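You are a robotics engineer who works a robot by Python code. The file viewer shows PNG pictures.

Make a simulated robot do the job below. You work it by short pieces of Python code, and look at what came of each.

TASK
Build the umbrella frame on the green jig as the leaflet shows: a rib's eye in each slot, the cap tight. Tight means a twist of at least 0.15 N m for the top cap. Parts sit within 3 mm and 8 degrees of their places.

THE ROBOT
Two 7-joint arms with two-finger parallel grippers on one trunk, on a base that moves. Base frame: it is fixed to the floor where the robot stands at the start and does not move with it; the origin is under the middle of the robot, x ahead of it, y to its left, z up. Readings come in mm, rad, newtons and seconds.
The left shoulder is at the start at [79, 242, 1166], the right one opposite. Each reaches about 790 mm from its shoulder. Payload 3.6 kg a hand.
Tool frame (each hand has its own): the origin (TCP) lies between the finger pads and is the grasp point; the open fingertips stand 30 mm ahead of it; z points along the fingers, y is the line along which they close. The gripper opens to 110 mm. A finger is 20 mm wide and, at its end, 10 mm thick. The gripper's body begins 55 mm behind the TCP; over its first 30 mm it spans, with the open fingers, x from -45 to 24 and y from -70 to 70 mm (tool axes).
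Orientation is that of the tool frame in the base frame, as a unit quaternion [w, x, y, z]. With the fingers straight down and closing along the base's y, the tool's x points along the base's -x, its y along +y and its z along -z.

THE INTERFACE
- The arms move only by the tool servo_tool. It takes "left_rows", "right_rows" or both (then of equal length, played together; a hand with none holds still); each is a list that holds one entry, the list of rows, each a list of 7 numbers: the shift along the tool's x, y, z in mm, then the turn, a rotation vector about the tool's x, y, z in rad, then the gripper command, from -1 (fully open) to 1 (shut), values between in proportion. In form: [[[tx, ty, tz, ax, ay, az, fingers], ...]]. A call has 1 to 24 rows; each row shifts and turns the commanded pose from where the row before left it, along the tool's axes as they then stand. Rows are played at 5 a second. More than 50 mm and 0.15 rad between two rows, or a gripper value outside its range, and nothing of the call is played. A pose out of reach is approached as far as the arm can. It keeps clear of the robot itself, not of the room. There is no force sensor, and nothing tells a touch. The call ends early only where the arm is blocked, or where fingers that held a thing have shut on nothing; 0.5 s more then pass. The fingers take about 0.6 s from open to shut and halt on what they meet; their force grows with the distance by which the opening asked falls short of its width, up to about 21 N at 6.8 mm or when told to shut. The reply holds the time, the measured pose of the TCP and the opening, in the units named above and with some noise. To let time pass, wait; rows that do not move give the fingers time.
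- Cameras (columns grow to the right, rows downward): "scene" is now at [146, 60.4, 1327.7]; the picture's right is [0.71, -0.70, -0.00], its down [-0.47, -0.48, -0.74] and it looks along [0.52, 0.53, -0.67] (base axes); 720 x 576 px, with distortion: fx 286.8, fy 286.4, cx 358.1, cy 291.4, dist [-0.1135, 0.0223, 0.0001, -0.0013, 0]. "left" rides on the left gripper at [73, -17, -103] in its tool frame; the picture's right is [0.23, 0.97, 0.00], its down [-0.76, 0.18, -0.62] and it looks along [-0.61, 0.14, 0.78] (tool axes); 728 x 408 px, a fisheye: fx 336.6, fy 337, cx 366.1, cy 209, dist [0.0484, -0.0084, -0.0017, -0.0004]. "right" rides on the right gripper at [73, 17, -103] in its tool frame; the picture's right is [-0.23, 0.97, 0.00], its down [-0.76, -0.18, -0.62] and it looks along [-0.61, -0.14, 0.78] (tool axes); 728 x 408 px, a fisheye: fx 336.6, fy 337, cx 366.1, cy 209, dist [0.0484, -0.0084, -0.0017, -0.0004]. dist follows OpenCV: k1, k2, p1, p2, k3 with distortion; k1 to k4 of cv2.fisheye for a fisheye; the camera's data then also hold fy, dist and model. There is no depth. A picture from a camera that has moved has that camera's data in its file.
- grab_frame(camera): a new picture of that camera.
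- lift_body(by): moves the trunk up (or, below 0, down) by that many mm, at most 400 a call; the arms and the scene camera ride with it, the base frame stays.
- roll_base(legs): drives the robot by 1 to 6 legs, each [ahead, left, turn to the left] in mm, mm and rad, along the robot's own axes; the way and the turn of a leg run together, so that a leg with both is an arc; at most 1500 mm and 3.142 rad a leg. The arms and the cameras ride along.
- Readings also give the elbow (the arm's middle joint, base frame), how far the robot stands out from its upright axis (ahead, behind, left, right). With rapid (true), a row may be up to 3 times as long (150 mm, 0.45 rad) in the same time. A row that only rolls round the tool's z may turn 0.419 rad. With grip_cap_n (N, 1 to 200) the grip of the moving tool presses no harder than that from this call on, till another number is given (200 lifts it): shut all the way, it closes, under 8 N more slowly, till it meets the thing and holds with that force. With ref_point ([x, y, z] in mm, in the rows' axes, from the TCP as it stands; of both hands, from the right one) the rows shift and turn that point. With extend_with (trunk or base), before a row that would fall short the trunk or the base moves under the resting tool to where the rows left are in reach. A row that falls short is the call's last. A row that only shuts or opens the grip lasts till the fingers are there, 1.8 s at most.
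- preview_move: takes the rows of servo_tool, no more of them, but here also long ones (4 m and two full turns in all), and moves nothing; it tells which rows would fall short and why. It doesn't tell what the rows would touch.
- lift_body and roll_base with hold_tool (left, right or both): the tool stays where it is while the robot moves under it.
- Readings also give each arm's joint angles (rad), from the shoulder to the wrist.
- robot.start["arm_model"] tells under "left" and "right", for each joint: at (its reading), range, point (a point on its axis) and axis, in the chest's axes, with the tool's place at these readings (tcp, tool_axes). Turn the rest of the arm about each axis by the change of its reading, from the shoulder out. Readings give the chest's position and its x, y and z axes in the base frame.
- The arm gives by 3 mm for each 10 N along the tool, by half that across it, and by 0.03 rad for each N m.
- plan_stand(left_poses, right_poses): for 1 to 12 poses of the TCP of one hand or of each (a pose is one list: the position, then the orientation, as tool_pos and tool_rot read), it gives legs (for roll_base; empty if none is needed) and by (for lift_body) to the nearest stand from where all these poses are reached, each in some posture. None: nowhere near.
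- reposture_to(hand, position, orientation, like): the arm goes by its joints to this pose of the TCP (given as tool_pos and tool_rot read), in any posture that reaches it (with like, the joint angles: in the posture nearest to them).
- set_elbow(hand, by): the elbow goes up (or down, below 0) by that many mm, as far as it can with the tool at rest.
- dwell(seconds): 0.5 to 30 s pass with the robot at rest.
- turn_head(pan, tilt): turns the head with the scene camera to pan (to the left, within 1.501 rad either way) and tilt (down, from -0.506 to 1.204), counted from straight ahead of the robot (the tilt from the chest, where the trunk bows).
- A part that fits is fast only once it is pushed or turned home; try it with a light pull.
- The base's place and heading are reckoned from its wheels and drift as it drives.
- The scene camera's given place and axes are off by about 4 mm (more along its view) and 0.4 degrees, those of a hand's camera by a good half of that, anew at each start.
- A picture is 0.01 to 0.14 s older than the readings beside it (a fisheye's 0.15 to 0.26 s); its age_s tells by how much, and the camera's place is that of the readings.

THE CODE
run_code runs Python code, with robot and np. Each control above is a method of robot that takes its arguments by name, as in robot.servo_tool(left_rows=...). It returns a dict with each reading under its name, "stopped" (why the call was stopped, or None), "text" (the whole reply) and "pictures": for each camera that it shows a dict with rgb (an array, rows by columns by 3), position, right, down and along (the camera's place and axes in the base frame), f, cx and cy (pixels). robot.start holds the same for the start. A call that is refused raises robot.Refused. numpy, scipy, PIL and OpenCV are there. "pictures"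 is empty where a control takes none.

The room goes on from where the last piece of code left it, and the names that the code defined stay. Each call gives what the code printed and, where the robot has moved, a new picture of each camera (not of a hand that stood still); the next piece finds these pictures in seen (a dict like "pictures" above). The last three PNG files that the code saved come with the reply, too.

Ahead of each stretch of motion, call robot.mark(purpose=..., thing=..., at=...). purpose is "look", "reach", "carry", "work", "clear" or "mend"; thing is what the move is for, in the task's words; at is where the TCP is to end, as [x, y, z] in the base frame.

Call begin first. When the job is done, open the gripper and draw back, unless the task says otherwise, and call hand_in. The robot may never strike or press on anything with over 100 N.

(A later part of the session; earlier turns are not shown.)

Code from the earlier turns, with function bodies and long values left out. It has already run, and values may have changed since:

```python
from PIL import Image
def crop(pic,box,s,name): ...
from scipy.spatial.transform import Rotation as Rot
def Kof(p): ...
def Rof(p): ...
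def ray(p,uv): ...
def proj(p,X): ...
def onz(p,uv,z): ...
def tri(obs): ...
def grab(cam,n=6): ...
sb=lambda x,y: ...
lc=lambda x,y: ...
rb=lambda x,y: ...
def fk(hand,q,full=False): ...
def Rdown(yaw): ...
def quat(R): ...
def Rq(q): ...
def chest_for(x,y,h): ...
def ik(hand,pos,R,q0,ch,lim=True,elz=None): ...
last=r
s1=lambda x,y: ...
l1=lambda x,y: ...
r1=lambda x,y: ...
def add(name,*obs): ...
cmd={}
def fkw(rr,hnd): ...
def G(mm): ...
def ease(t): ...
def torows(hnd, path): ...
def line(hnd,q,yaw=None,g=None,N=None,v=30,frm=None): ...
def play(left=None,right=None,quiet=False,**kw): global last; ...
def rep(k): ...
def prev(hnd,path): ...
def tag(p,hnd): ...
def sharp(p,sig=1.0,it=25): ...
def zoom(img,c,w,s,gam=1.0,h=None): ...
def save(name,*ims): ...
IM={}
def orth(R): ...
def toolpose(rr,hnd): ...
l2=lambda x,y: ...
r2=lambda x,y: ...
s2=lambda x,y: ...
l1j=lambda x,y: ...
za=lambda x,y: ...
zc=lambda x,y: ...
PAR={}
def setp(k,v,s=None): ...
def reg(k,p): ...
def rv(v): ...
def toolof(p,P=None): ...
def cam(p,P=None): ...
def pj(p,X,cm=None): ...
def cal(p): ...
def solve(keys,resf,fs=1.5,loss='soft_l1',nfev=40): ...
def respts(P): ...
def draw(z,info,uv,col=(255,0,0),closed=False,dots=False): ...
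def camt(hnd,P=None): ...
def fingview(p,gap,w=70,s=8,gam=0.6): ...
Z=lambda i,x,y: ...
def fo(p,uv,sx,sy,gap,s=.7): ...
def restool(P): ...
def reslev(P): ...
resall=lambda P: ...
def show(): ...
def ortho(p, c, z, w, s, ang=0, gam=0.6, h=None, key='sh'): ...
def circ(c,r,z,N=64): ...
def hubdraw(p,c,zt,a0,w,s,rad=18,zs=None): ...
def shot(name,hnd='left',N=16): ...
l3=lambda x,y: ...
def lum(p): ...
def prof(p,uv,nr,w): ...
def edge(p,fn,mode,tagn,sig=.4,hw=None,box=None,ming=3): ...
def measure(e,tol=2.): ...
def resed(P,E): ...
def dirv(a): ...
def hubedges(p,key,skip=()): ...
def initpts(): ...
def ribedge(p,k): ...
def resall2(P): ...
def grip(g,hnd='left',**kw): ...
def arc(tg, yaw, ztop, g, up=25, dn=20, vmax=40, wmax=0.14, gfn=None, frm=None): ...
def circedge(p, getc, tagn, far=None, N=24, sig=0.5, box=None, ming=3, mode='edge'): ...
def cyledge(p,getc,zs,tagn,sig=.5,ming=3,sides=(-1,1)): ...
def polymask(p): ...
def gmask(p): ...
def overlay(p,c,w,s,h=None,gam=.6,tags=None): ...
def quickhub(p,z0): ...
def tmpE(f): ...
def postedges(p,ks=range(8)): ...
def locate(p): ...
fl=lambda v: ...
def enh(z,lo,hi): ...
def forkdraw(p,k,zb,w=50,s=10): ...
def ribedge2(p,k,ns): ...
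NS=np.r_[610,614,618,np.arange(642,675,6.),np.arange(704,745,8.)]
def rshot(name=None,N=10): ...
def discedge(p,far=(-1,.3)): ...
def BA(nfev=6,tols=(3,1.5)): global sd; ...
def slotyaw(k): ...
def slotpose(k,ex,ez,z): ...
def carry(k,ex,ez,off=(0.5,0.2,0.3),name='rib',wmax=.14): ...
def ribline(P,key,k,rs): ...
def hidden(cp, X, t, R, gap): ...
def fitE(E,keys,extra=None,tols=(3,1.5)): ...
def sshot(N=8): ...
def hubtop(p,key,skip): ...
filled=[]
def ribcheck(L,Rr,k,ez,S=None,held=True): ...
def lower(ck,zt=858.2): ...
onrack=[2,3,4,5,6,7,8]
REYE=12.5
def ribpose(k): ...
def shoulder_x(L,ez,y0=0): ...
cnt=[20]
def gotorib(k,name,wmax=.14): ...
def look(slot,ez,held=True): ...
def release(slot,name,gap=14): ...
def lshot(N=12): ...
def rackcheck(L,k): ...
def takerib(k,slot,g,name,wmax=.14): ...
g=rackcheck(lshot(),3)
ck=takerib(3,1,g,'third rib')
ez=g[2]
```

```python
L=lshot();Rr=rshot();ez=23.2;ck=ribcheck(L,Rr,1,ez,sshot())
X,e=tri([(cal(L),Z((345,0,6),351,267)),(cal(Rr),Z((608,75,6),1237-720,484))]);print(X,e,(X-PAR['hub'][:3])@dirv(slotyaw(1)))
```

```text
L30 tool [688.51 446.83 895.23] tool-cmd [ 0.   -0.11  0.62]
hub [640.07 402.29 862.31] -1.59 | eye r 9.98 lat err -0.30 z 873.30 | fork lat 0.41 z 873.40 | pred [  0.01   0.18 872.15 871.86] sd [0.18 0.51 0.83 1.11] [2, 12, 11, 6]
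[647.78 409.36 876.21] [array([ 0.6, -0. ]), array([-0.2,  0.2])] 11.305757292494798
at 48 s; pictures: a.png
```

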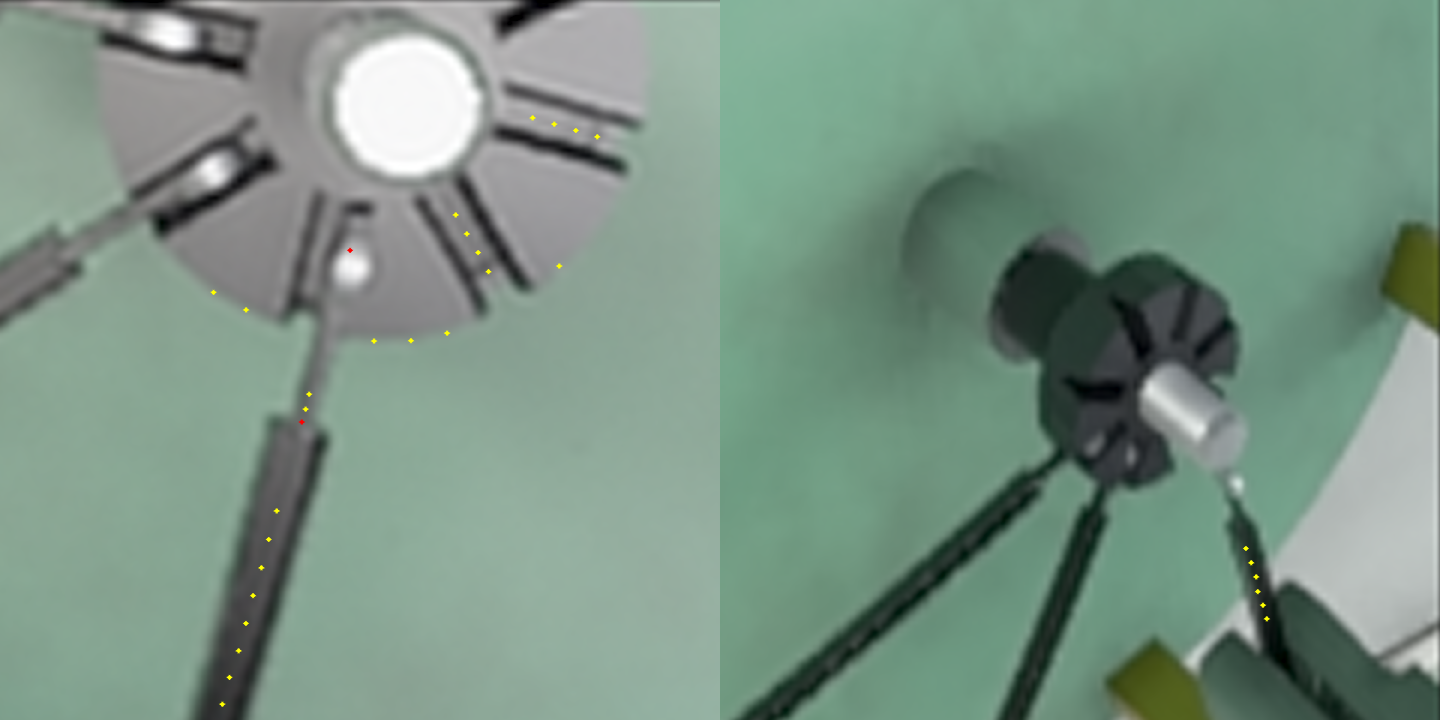

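```python
def lower(ck,zt=857.8,prof_=((.7,.1),(1,.27),(1,.5),(1,.73),(1,.92),(1,1))):
    k=ck['k'];a=slotyaw(k);c=cmd['left'];p0=c['p'];y0=c['yaw']
    dyaw=-(ck['flat']-ck['lat'])/124*0.7;lat=-ck['lat']+dyaw*(ck['rg']-13)
    dl=lat*dirv(a+np.pi/2)+(REYE-ck['re'])*dirv(a);dz=ck['z']-zt
    play([(p0+dl*s-[0,0,dz*f],y0+dyaw*s,1.0) for s,f in prof_])
ez=22.1
lower(ck,866.5,((.6,.3),(1,.7),(1,1)));ck=look(1,ez)
assert abs(ck['lat'])<1 and abs(ck['re']-REYE)<1.3
lower(ck,prof_=((1,.15),(1,.42),(1,.7),(1,.92),(1,1)));ck2=look(1,ez)
```

```text
left cmd [690.3  448.71 887.8 ] yaw 42.5 meas-cmd [ 0.4   0.79 -1.9 ] fk-cmd [-1.21  1.1  -1.66] rot mrad [0.   0.   1.56] [1.64 1.78 0.98] gap 3.2 q [1.358, 0.592, -1.255, 1.41, 1.897, -1.976, 2.005] elb [436.3, 592.4, 1075.0] chest [221.2, 163.6, 1168.6] t 48.5
L31 tool [690.19 447.96 887.07] tool-cmd [-0.11 -0.75 -0.73]
hub [639.95 402.   862.31] -1.73 | eye r 12.46 lat err -0.22 z 864.51 | fork lat -0.19 z 864.17 | pred [ -0.17  -0.34 865.01 864.92] sd [0.17 0.46 0.81 1.16] [3, 13, 10, 7]
left cmd [690.18 448.9  881.09] yaw 42.5 meas-cmd [ 0.22  0.2  -0.19] fk-cmd [-0.28  1.02 -0.36] rot mrad [0.   0.   1.76] [0.96 0.09 4.28] gap 3.2 q [1.347, 0.588, -1.253, 1.401, 1.88, -1.962, 1.995] elb [437.4, 590.8, 1069.9] chest [221.2, 163.6, 1168.7] t 49.8
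L32 tool [690.26 448.75 881.06] tool-cmd [ 0.07 -0.14 -0.03]
hub [639.73 401.66 862.31] -1.72 | eye r 13.45 lat err 0.53 z 858.30 | fork lat 0.10 z 858.65 | pred [  0.45   0.1  858.94 858.98] sd [0.17 0.46 0.91 1.54] [3, 13, 8, 7]
at 50 s; pictures: scene, left, a.png
```

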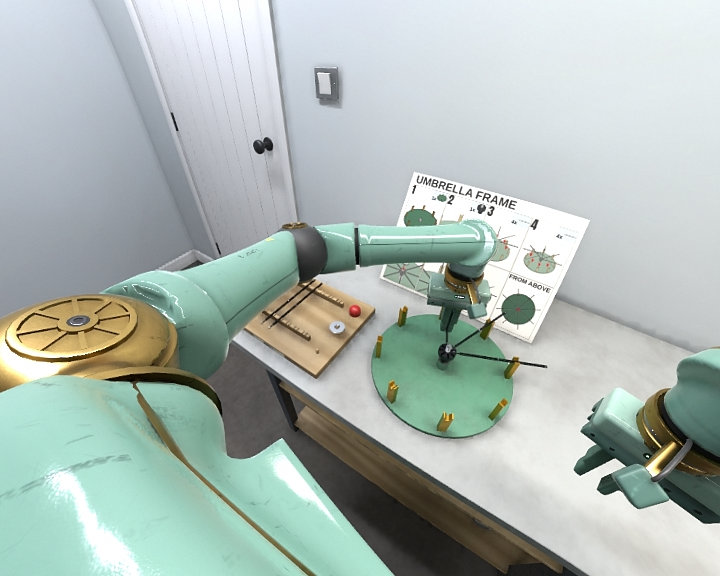

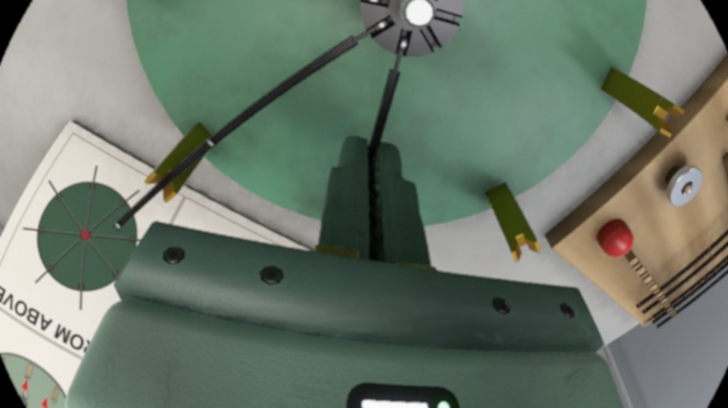

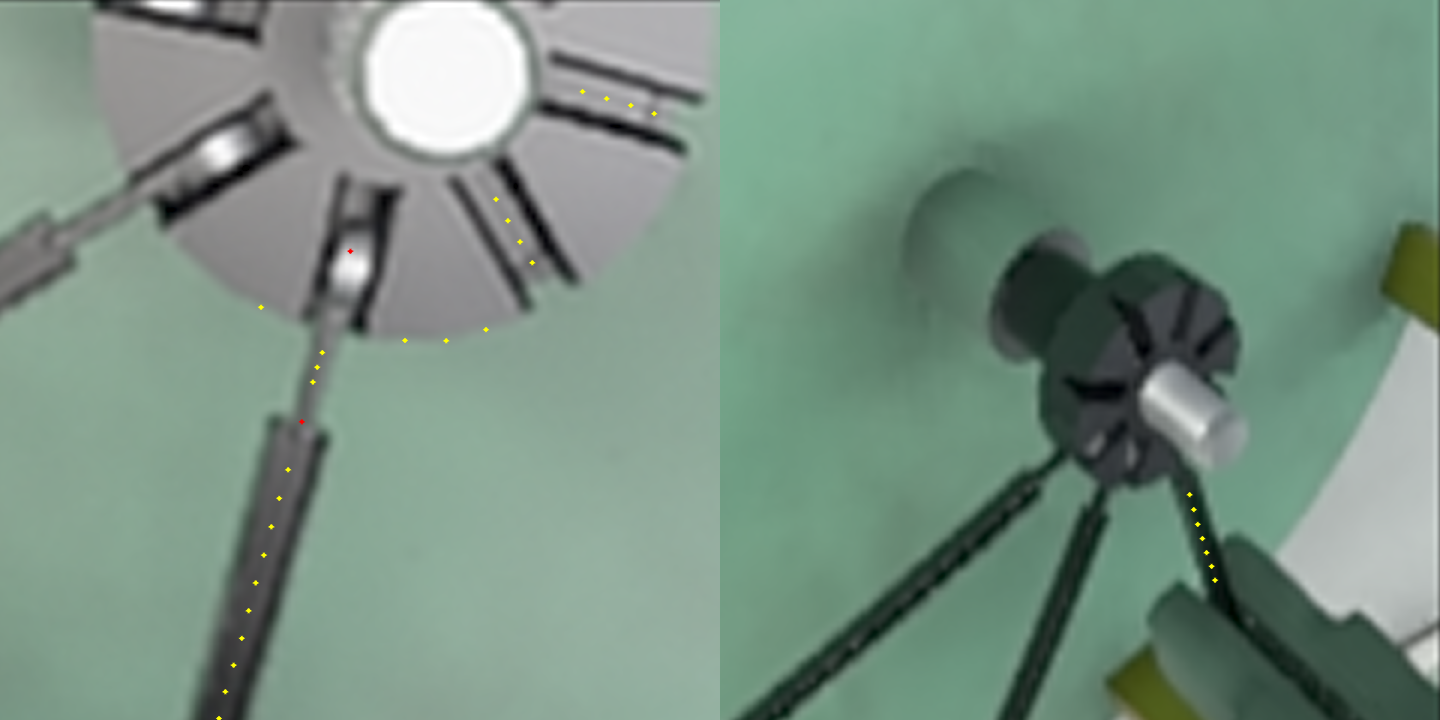

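```python
def settle(ck):
    c=cmd['left'];dr=REYE-ck['re'];dz=min(0,857.7-ck['z'])
    if abs(dr)>.7 or dz<-.9: play([(c['p']+dr*dirv(slotyaw(ck['k']))+[0,0,dz],c['yaw'],1.0)],quiet=True)
def takerib(k,slot,g,name,wmax=.14):
    global ez
    assert abs(g[1])<3 and 21<g[2]<27 and not last['stopped']
    c=cmd['left'];p1=c['p']+Rdown(c['yaw'])[:,1]*g[1]
    play([(p1,c['yaw'],c['g'])]*int(abs(g[1])>1)+[(p1 if abs(g[1])>1 else c['p'],c['yaw'],1.0)],quiet=True)
    print('gap',last['left_finger_gap']);assert 2<last['left_finger_gap']<4.5
    onrack.remove(k)
    L=lshot(8);ez=rackcheck(L,k)[2];ex=shoulder_x(L,ez)+11.4;print('eye x',ex,'ez',ez);assert 50<ex<60
    path=carry(slot,ex,ez,off=(.2,.1,0),name=name,wmax=wmax);pv=prev('left',path);print(pv);assert pv.startswith('every')
    play(path)
    return look(slot,ez)
settle(ck2);release(1,'third rib');save('c.png',np.array(Image.open('a.png')))
OFFB=np.array([-0.4,0.8,1.0])
g=gotorib(4,'fourth rib');ck=takerib(4,2,g,'fourth rib')
```

```text
L33 tool [689.24 447.54 880.06] tool-cmd [-0.24 -0.71 -0.43]
hub [639.77 402.07 862.32] -1.67 | eye r 12.34 lat err 0.29 z 857.32 | fork lat 0.80 z 857.89 | pred [  0.21  -0.08 857.85 858.11] sd [0.19 0.61 1.14 3.31] [3, 14, 6, 6]
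left cmd [431.3  705.55 857.16] yaw 20.2 meas-cmd [ 0.3   2.75 -0.86] fk-cmd [-0.57  3.65 -0.67] rot mrad [0.   0.   1.54] [1.3  1.88 3.09] gap 13.6 q [0.983, 1.641, -1.255, 1.899, 1.852, -1.353, 0.878] elb [169.1, 716.4, 1168.8] chest [221.0, 163.7, 1168.7] t 54.7
tool-cmd [-0.87  2.77  1.28] rib in tool [ 0.23 -2.06 24.28] rot [1.84 1.21 0.91] rms 0.44
gap 3.0
tool-cmd [-0.3   1.73 -0.22] rib in tool [ 0.39  1.19 22.79] rot [1.25 1.35 0.46] rms 0.4
eye x 55.70000000000012 ez 22.78726939474849
every row is in reach
left cmd [642.18 469.55 891.29] yaw 87.7 meas-cmd [0.62 2.25 1.21] fk-cmd [-0.31  2.85  1.92] rot mrad [ 1.39 -1.44 -5.15] [ 0.84 -2.31 -4.49] gap 3.0 q [1.367, 0.777, -1.307, 1.658, 1.939, -1.939, 2.852] elb [399.2, 631.7, 1083.9] chest [222.0, 163.4, 1168.0] t 59.0
L36 tool [642.53 471.04 894.51] tool-cmd [0.35 1.49 3.22]
hub [639.56 401.83 862.31] -1.83 | eye r 13.48 lat err 0.06 z 873.20 | fork lat 0.04 z 871.31 | pred [  0.33  -0.35 871.64 871.83] sd [0.14 0.45 0.77 2.11] [3, 13, 7, 7]
at 59 s; pictures: scene, left, c.png, b.png, a.png
```

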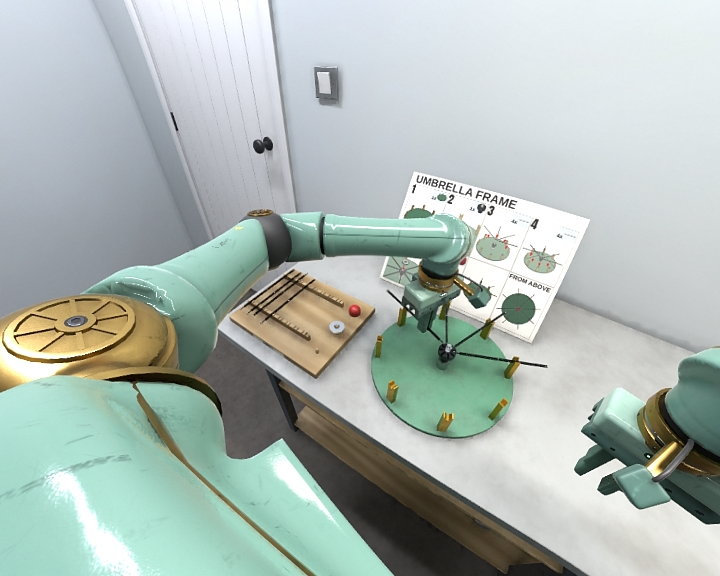

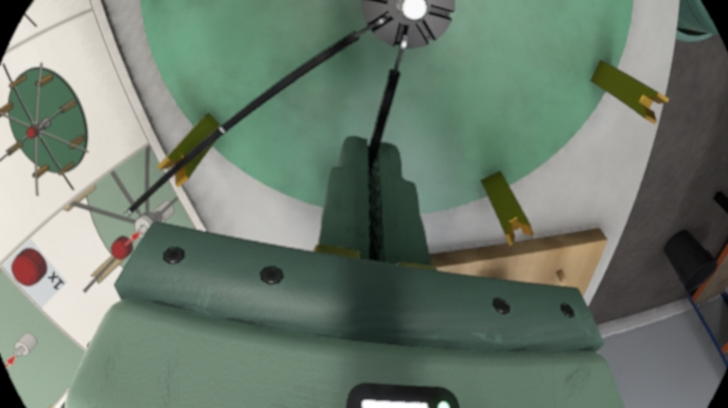

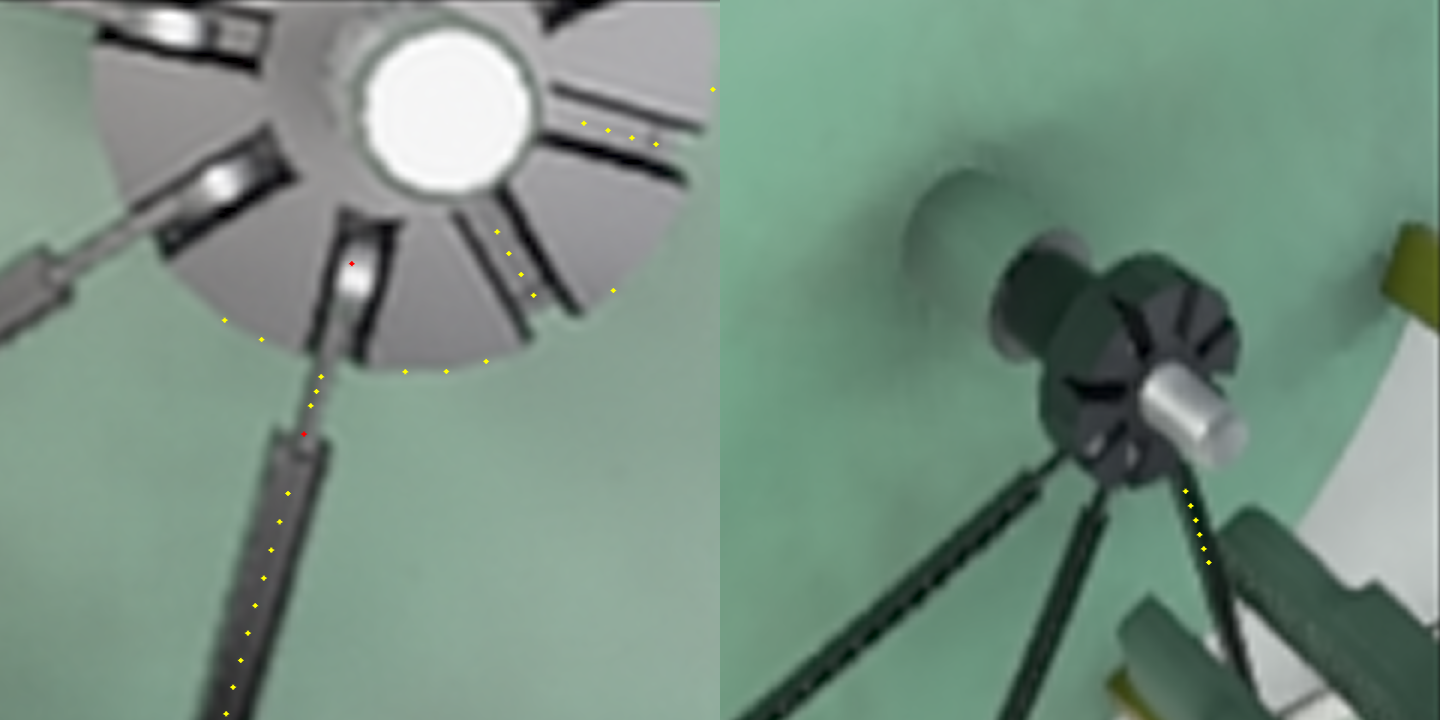

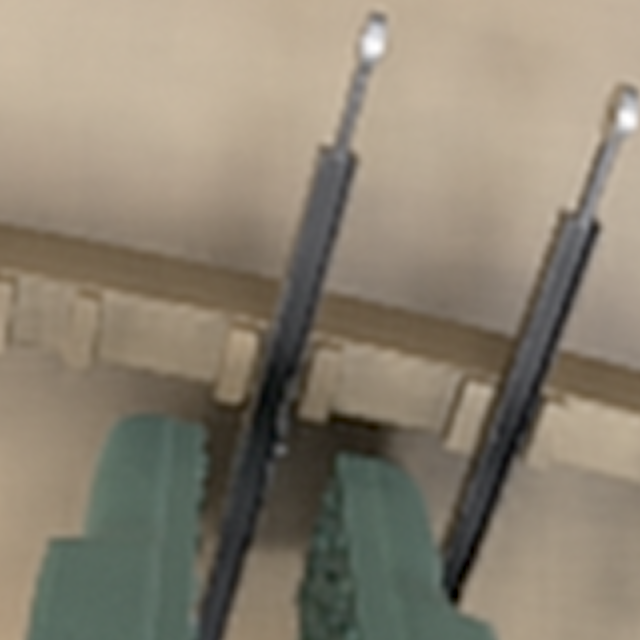

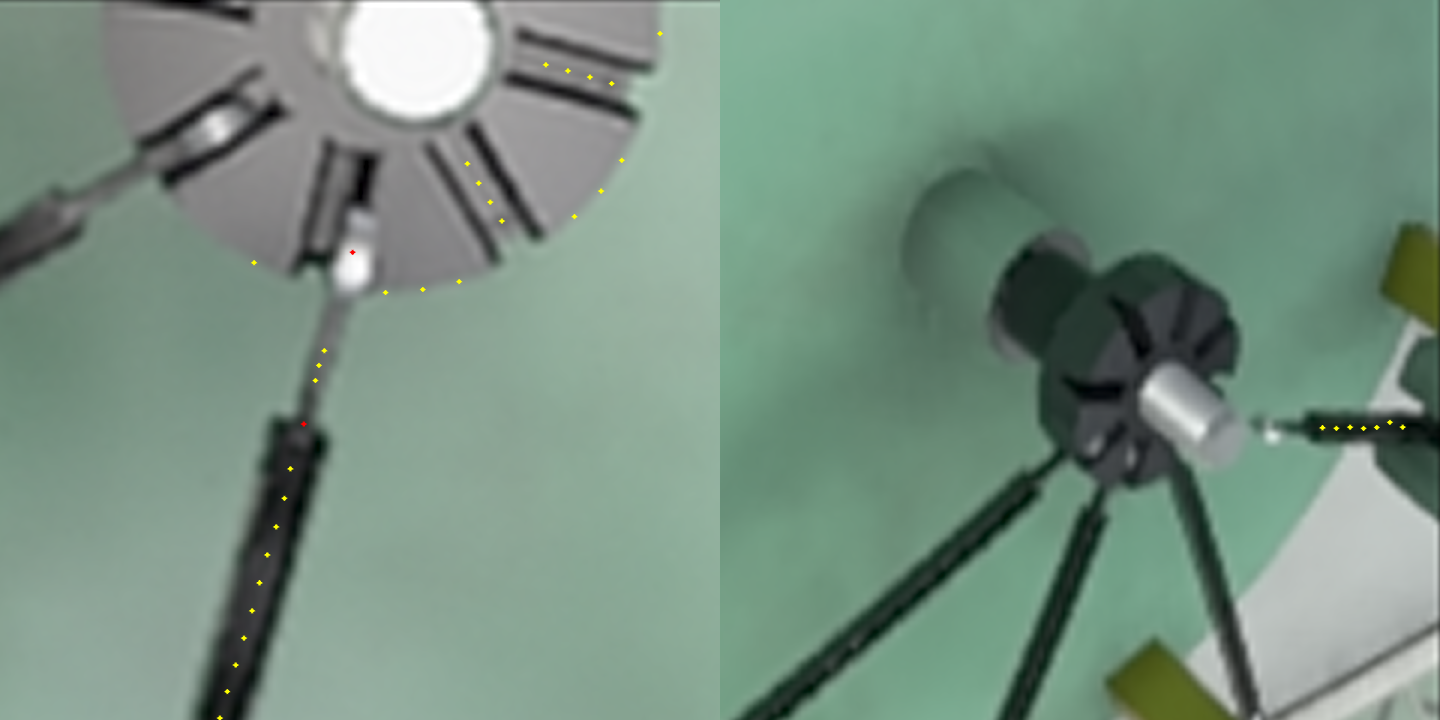

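```python
c=cmd['left'];play([(c['p']-[0,0,d],c['yaw'],1.0) for d in(1.5,3)]);ez=22.3;ck=look(2,ez)
assert abs(ck['lat'])<1 and abs(ck['re']-REYE)<1.5
lower(ck,prof_=((1,.15),(1,.42),(1,.7),(1,.92),(1,1)));ck2=look(2,ez)
```

```text
left cmd [642.18 469.55 888.29] yaw 87.7 meas-cmd [0.82 0.35 1.71] fk-cmd [-0.    1.77  2.12] rot mrad [ 1.39 -1.44 -5.15] [ 2.29 -3.63 -5.55] gap 3.0 q [1.361, 0.773, -1.307, 1.656, 1.929, -1.934, 2.85] elb [400.3, 633.8, 1085.1] chest [222.0, 163.4, 1168.0] t 59.8
L37 tool [642.82 470.32 889.69] tool-cmd [0.63 0.78 1.4 ]
hub [639.47 401.64 862.31] -1.9 | eye r 13.07 lat err -0.15 z 867.10 | fork lat -0.49 z 868.03 | pred [  0.02  -0.74 867.23 867.58] sd [0.14 0.45 0.75 2.04] [3, 13, 7, 7]
left cmd [641.9  468.98 878.98] yaw 87.8 meas-cmd [0.8  1.02 0.62] fk-cmd [-0.13 -0.18  0.77] rot mrad [ 1.39 -1.44 -4.25] [ 3.46 -1.87 -6.05] gap 3.0 q [1.34, 0.764, -1.309, 1.642, 1.901, -1.913, 2.836] elb [401.3, 628.9, 1076.7] chest [221.1, 161.7, 1168.0] t 61.0
L38 tool [642.86 469.11 880.09] tool-cmd [0.95 0.12 1.1 ]
hub [639.62 401.98 862.32] -2.2 | eye r 11.43 lat err -0.40 z 858.04 | fork lat -0.42 z 858.31 | pred [ -0.17  -0.67 857.65 857.96] sd [0.14 0.47 0.77 2.21] [3, 10, 6, 6]
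at 61 s; pictures: scene, left, a.png
```

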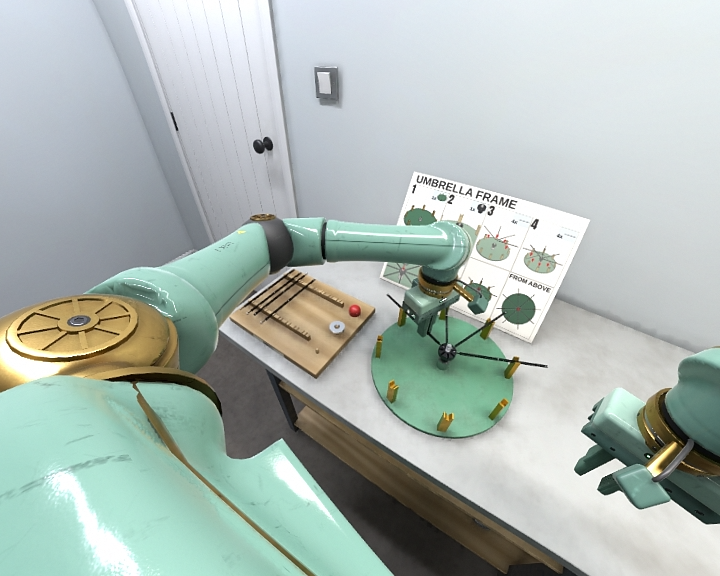

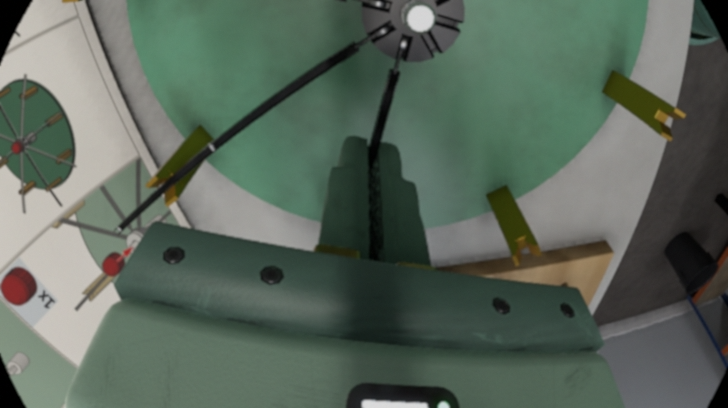

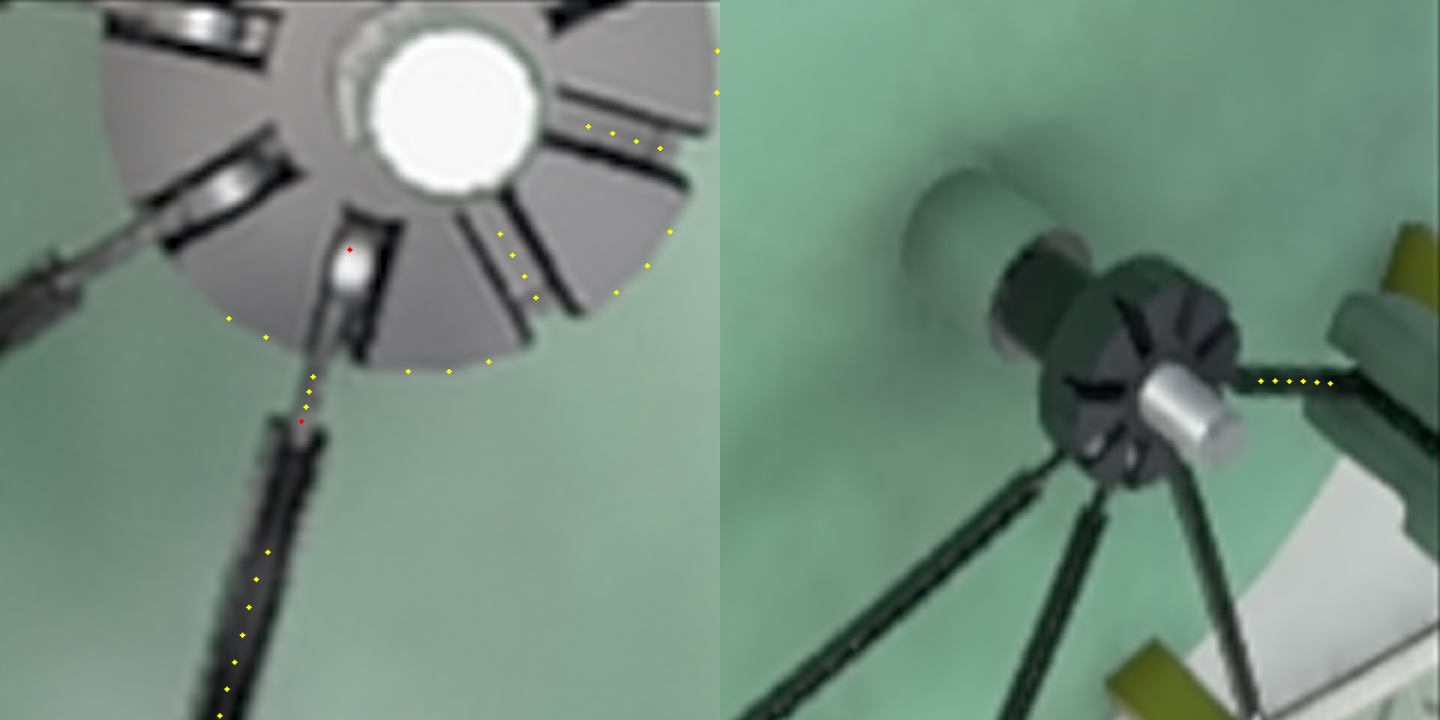

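```python
_arc=arc
def arc(tg,yaw,ztop,g,**kw):
    tg=np.array(tg,float);p=_arc(tg+[0,0,1.0],yaw,ztop,g,**kw);return p+[(tg,yaw,p[-1][2])]
settle(ck2);release(2,'fourth rib');save('c.png',np.array(Image.open('a.png')))
PAR['hub'][:2]=[639.7,401.8]
OFFB=np.array([-0.6,2.0,0.5])
g=gotorib(5,'fifth rib');ck=takerib(5,6,g,'fifth rib')
```

```text
L39 tool [642.6  470.13 878.11] tool-cmd [ 0.65  0.08 -0.53]
hub [639.84 402.29 862.32] -2.34 | eye r 11.61 lat err -0.29 z 857.69 | fork lat -0.09 z 859.26 | pred [ -0.02  -0.22 855.68 855.97] sd [0.15 0.53 0.86 2.87] [3, 13, 6, 7]
left cmd [422.96 727.95 857.66] yaw 20.2 meas-cmd [-0.16  0.95 -1.16] fk-cmd [-0.59  1.18 -1.21] rot mrad [-4.29  1.27  1.14] [-5.15  1.47 -1.11] gap 14.1 q [0.96, 1.667, -1.25, 1.845, 1.887, -1.319, 0.775] elb [164.3, 715.7, 1174.0] chest [221.3, 163.3, 1168.9] t 65.5
tool-cmd [-0.85  1.01  0.16] rib in tool [-0.64  0.95 23.66] rot [-5.2   0.7  -1.55] rms 0.42
gap 3.0
tool-cmd [-0.52  0.76 -0.33] rib in tool [-0.29  1.24 23.17] rot [-0.69 -3.46 -2.12] rms 0.55
eye x 55.00000000000011 ez 23.169785285486597
every row is in reach
left cmd [636.79 334.25 891.67] yaw -92.3 meas-cmd [-0.59  0.95 -0.77] fk-cmd [-0.46  0.73  0.03] rot mrad [-0.06 -2.83  0.51] [ 0.23 -0.78 -0.17] gap 3.0 q [1.248, 0.445, -1.182, 1.677, 1.922, -2.201, 0.122] elb [450.4, 555.1, 1039.7] chest [221.6, 163.1, 1168.8] t 70.8
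L42 tool [636.98 336.01 891.95] tool-cmd [0.19 1.75 0.28]
hub [639.89 401.71 862.31] -2.85 | eye r 10.81 lat err 0.10 z 868.82 | fork lat 0.26 z 868.55 | pred [ -0.18  -0.12 868.78 868.78] sd [0.17 0.49 0.82 0.84] [3, 12, 19, 12]
at 71 s; pictures: scene, left, c.png, b.png, a.png
```

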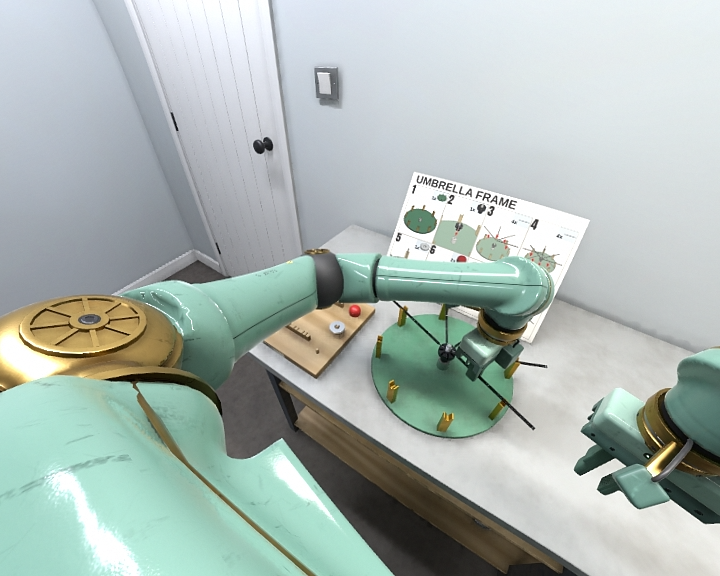

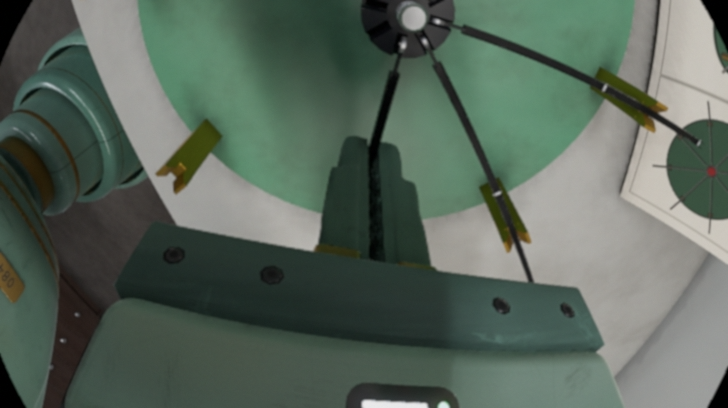

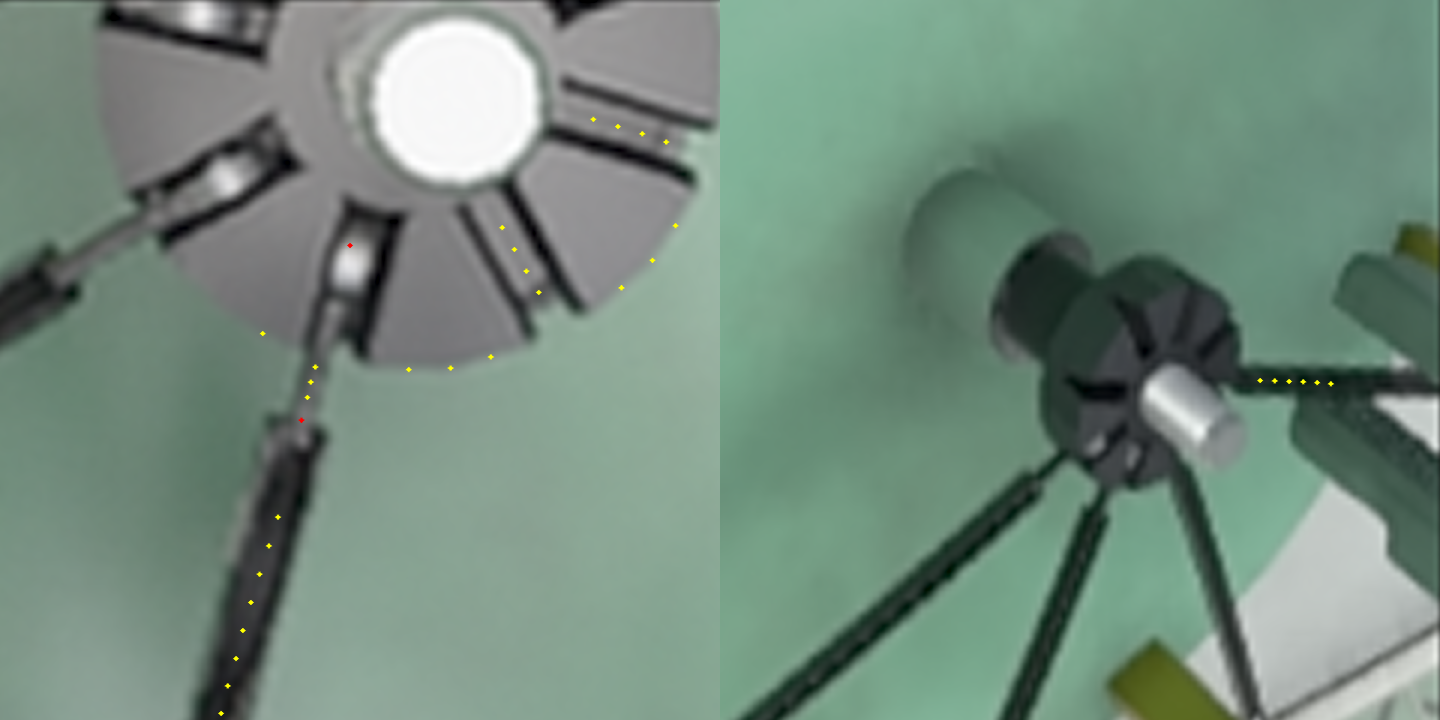

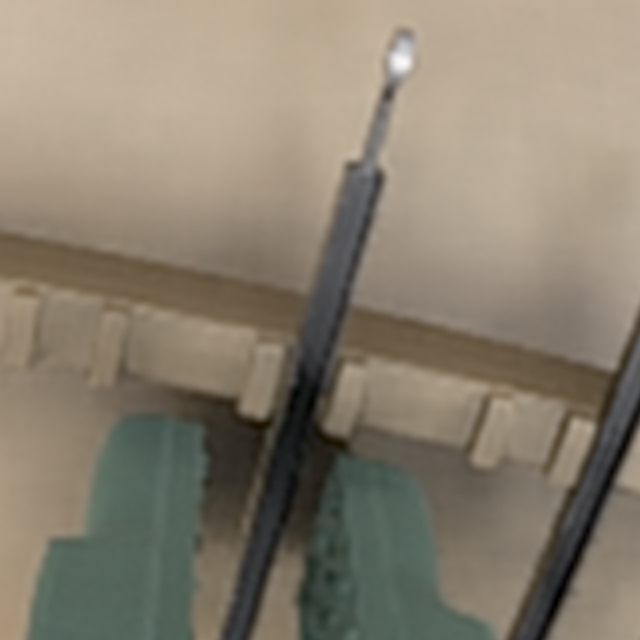

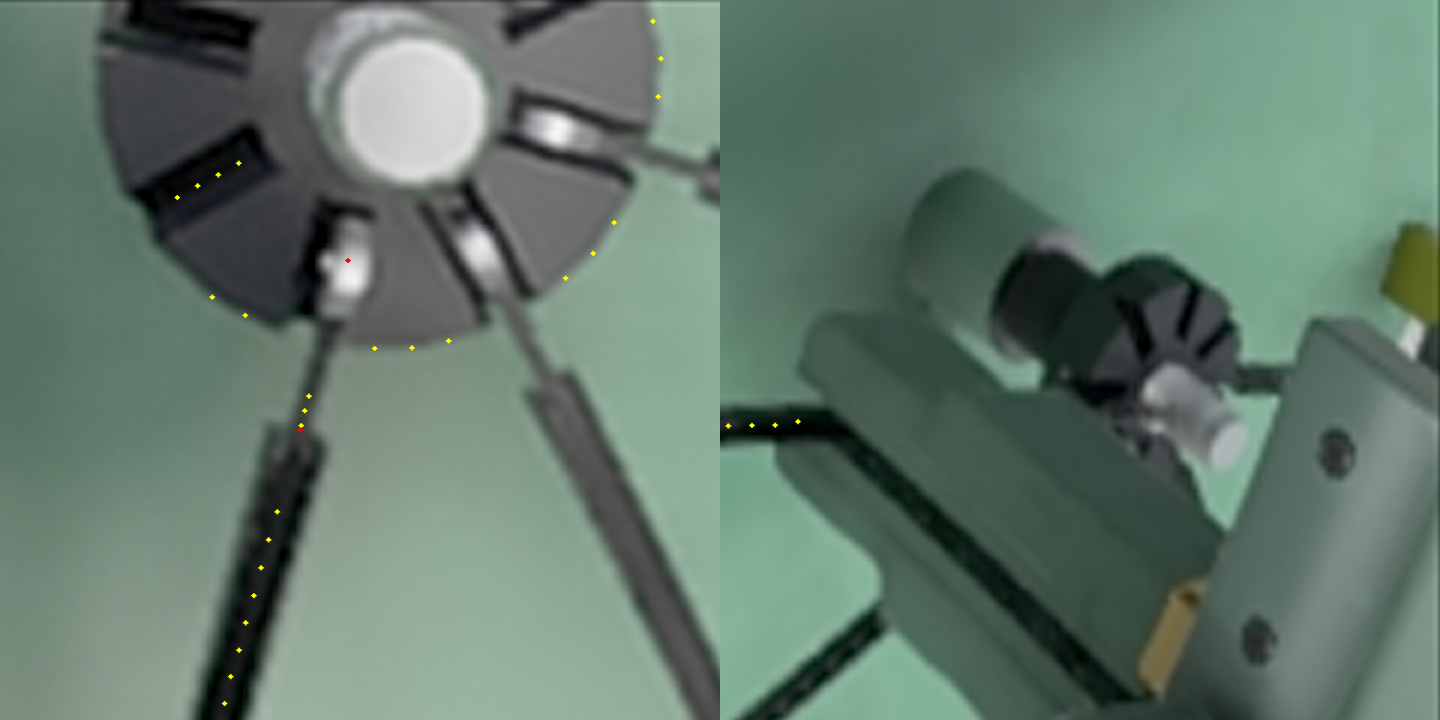

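```python
def seat(ck):
    k=ck['k']
    if abs(ck['re']-REYE)>1 or abs(ck['lat'])>.8 or ck['z']>870.5:
        lower(ck,866,((.6,.4),(1,1)));ck=look(k,ez)
        assert abs(ck['lat'])<1.1 and abs(ck['re']-REYE)<1.5
        ck['lat']*=.7;ck['re']=REYE+(ck['re']-REYE)*.7
        lower(ck,prof_=((1,.15),(1,.42),(1,.7),(1,.92),(1,1)))
    else: lower(ck)
    return look(k,ez)
ck2=seat(ck)
```

```text
left cmd [636.58 332.57 888.85] yaw -92.3 meas-cmd [-0.68 -1.07 -0.45] fk-cmd [-1.18  0.03 -0.46] rot mrad [-1.44 -1.38  4.24] [-1.98  1.53  1.19] gap 3.0 q [1.223, 0.433, -1.159, 1.674, 1.913, -2.222, 0.129] elb [449.8, 547.6, 1030.8] chest [221.5, 163.1, 1168.9] t 71.5
L43 tool [636.48 333.74 889.67] tool-cmd [-0.1   1.17  0.82]
hub [639.97 401.68 862.31] -2.75 | eye r 12.89 lat err -0.62 z 867.60 | fork lat -0.11 z 866.97 | pred [ -0.63  -0.48 866.43 866.59] sd [0.18 0.44 0.88 0.79] [3, 13, 18, 11]
left cmd [636.93 332.83 879.05] yaw -92.5 meas-cmd [-0.23  0.37  0.15] fk-cmd [-0.18 -0.14  1.86] rot mrad [-5.65  0.12 -2.39] [-5.82 -0.99 -6.27] gap 3.0 q [1.203, 0.429, -1.152, 1.662, 1.881, -2.204, 0.094] elb [448.9, 549.4, 1025.9] chest [221.3, 163.1, 1169.0] t 72.7
L44 tool [637.22 334.58 880.55] tool-cmd [0.3  1.75 1.5 ]
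hub [640.02 401.7  862.31] -2.65 | eye r 12.31 lat err 0.58 z 857.81 | fork lat -0.07 z 857.61 | pred [  0.52  -0.39 857.15 857.67] sd [0.18 0.45 0.87 0.83] [3, 13, 19, 11]
at 73 s; pictures: scene, left, a.png
```

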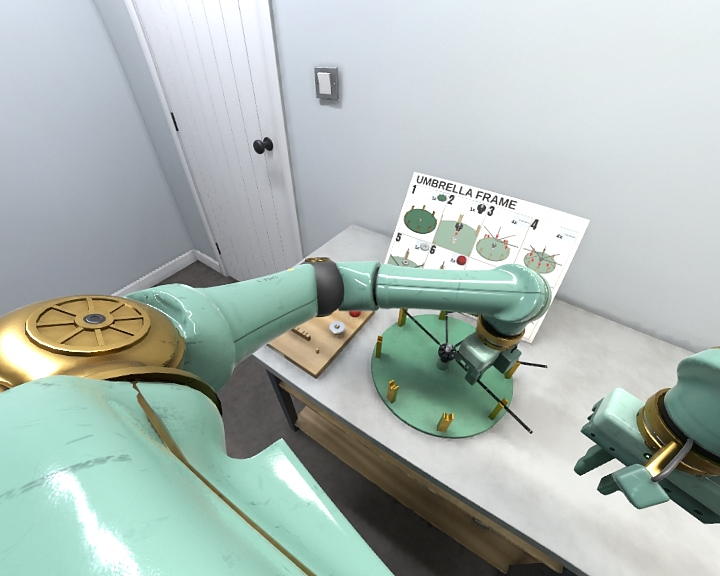

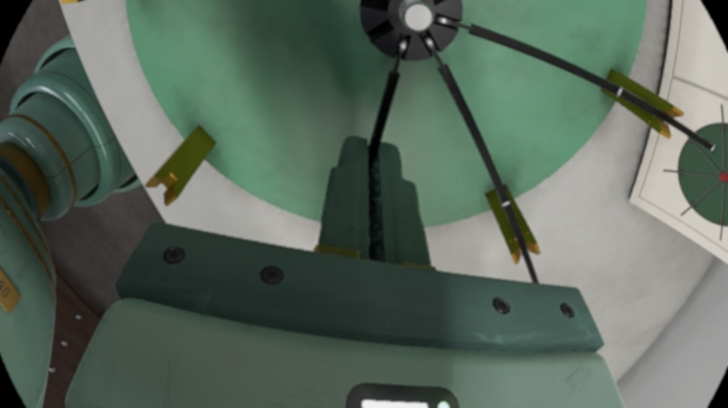

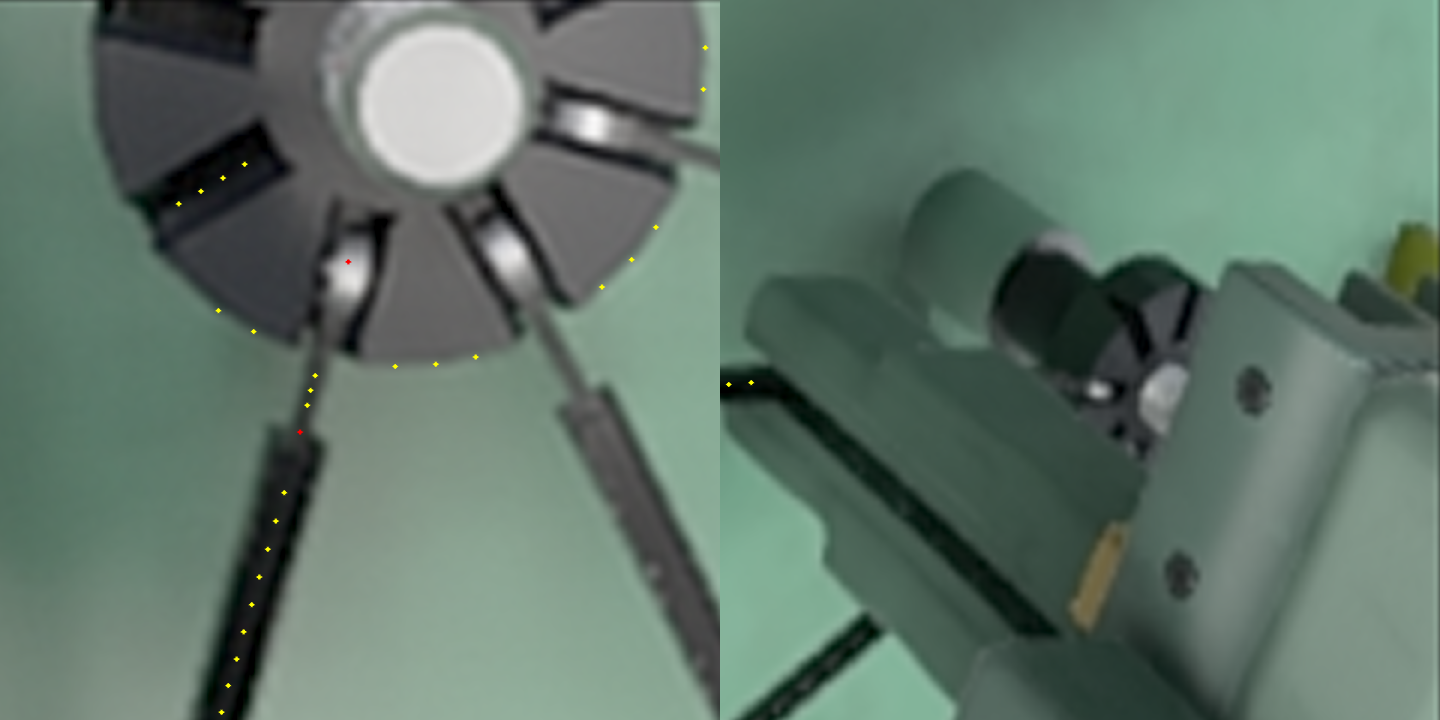

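```python
release(6,'fifth rib');save('c.png',np.array(Image.open('a.png')))
OFFB=np.array([-0.6,1.0,0.2])
WM=.24
try: g=gotorib(8,'sixth rib',WM)
except robot.Refused as e:
    print('refused',e);WM=.148;g=gotorib(8,'sixth rib',WM)
ck=takerib(8,5,g,'sixth rib',WM)
```

```text
L45 tool [637.13 334.8  879.5 ] tool-cmd [0.2  1.97 0.45]
hub [640.1  401.52 862.31] -2.41 | eye r 12.63 lat err 0.63 z 856.83 | fork lat 0.36 z 856.73 | pred [  0.45  -0.58 856.02 856.73] sd [0.19 0.51 0.96 0.95] [2, 12, 19, 11]
left cmd [396.9  799.69 857.96] yaw 20.1 meas-cmd [ 0.1   0.61 -1.46] fk-cmd [ 2.26  1.68 -0.64] rot mrad [-1.05  5.91 -5.76] [-0.47  0.77 -6.35] gap 14.1 q [0.901, 1.698, -1.23, 1.616, 2.007, -1.271, 0.466] elb [154.8, 712.8, 1179.3] chest [221.5, 163.4, 1168.6] t 78.3
tool-cmd [ 0.64  1.85 -0.6 ] rib in tool [ 1.36 -0.4  23.2 ] rot [-0.69  4.12 -6.04] rms 0.73
gap 3.0
tool-cmd [ 1.24  1.6  -0.86] rib in tool [ 1.83  0.04 22.95] rot [-0.77  4.64 -6.45] rms 0.73
eye x 56.300000000000125 ez 22.9482903778546
every row is in reach
Traceback (most recent call last):
  File "code43", line 8, in <module>
    ck=takerib(8,5,g,'sixth rib',WM)
  File "code39", line 14, in takerib
    play(path)
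    ~~~~^^^^^^
  File "code11", line 28, in play
    r=robot.servo_tool(**a,**kw); last=r
Refused: row 4 steps farther than a row can; nothing moved
at 79 s; pictures: scene, left, a.png, c.png, b.png
```

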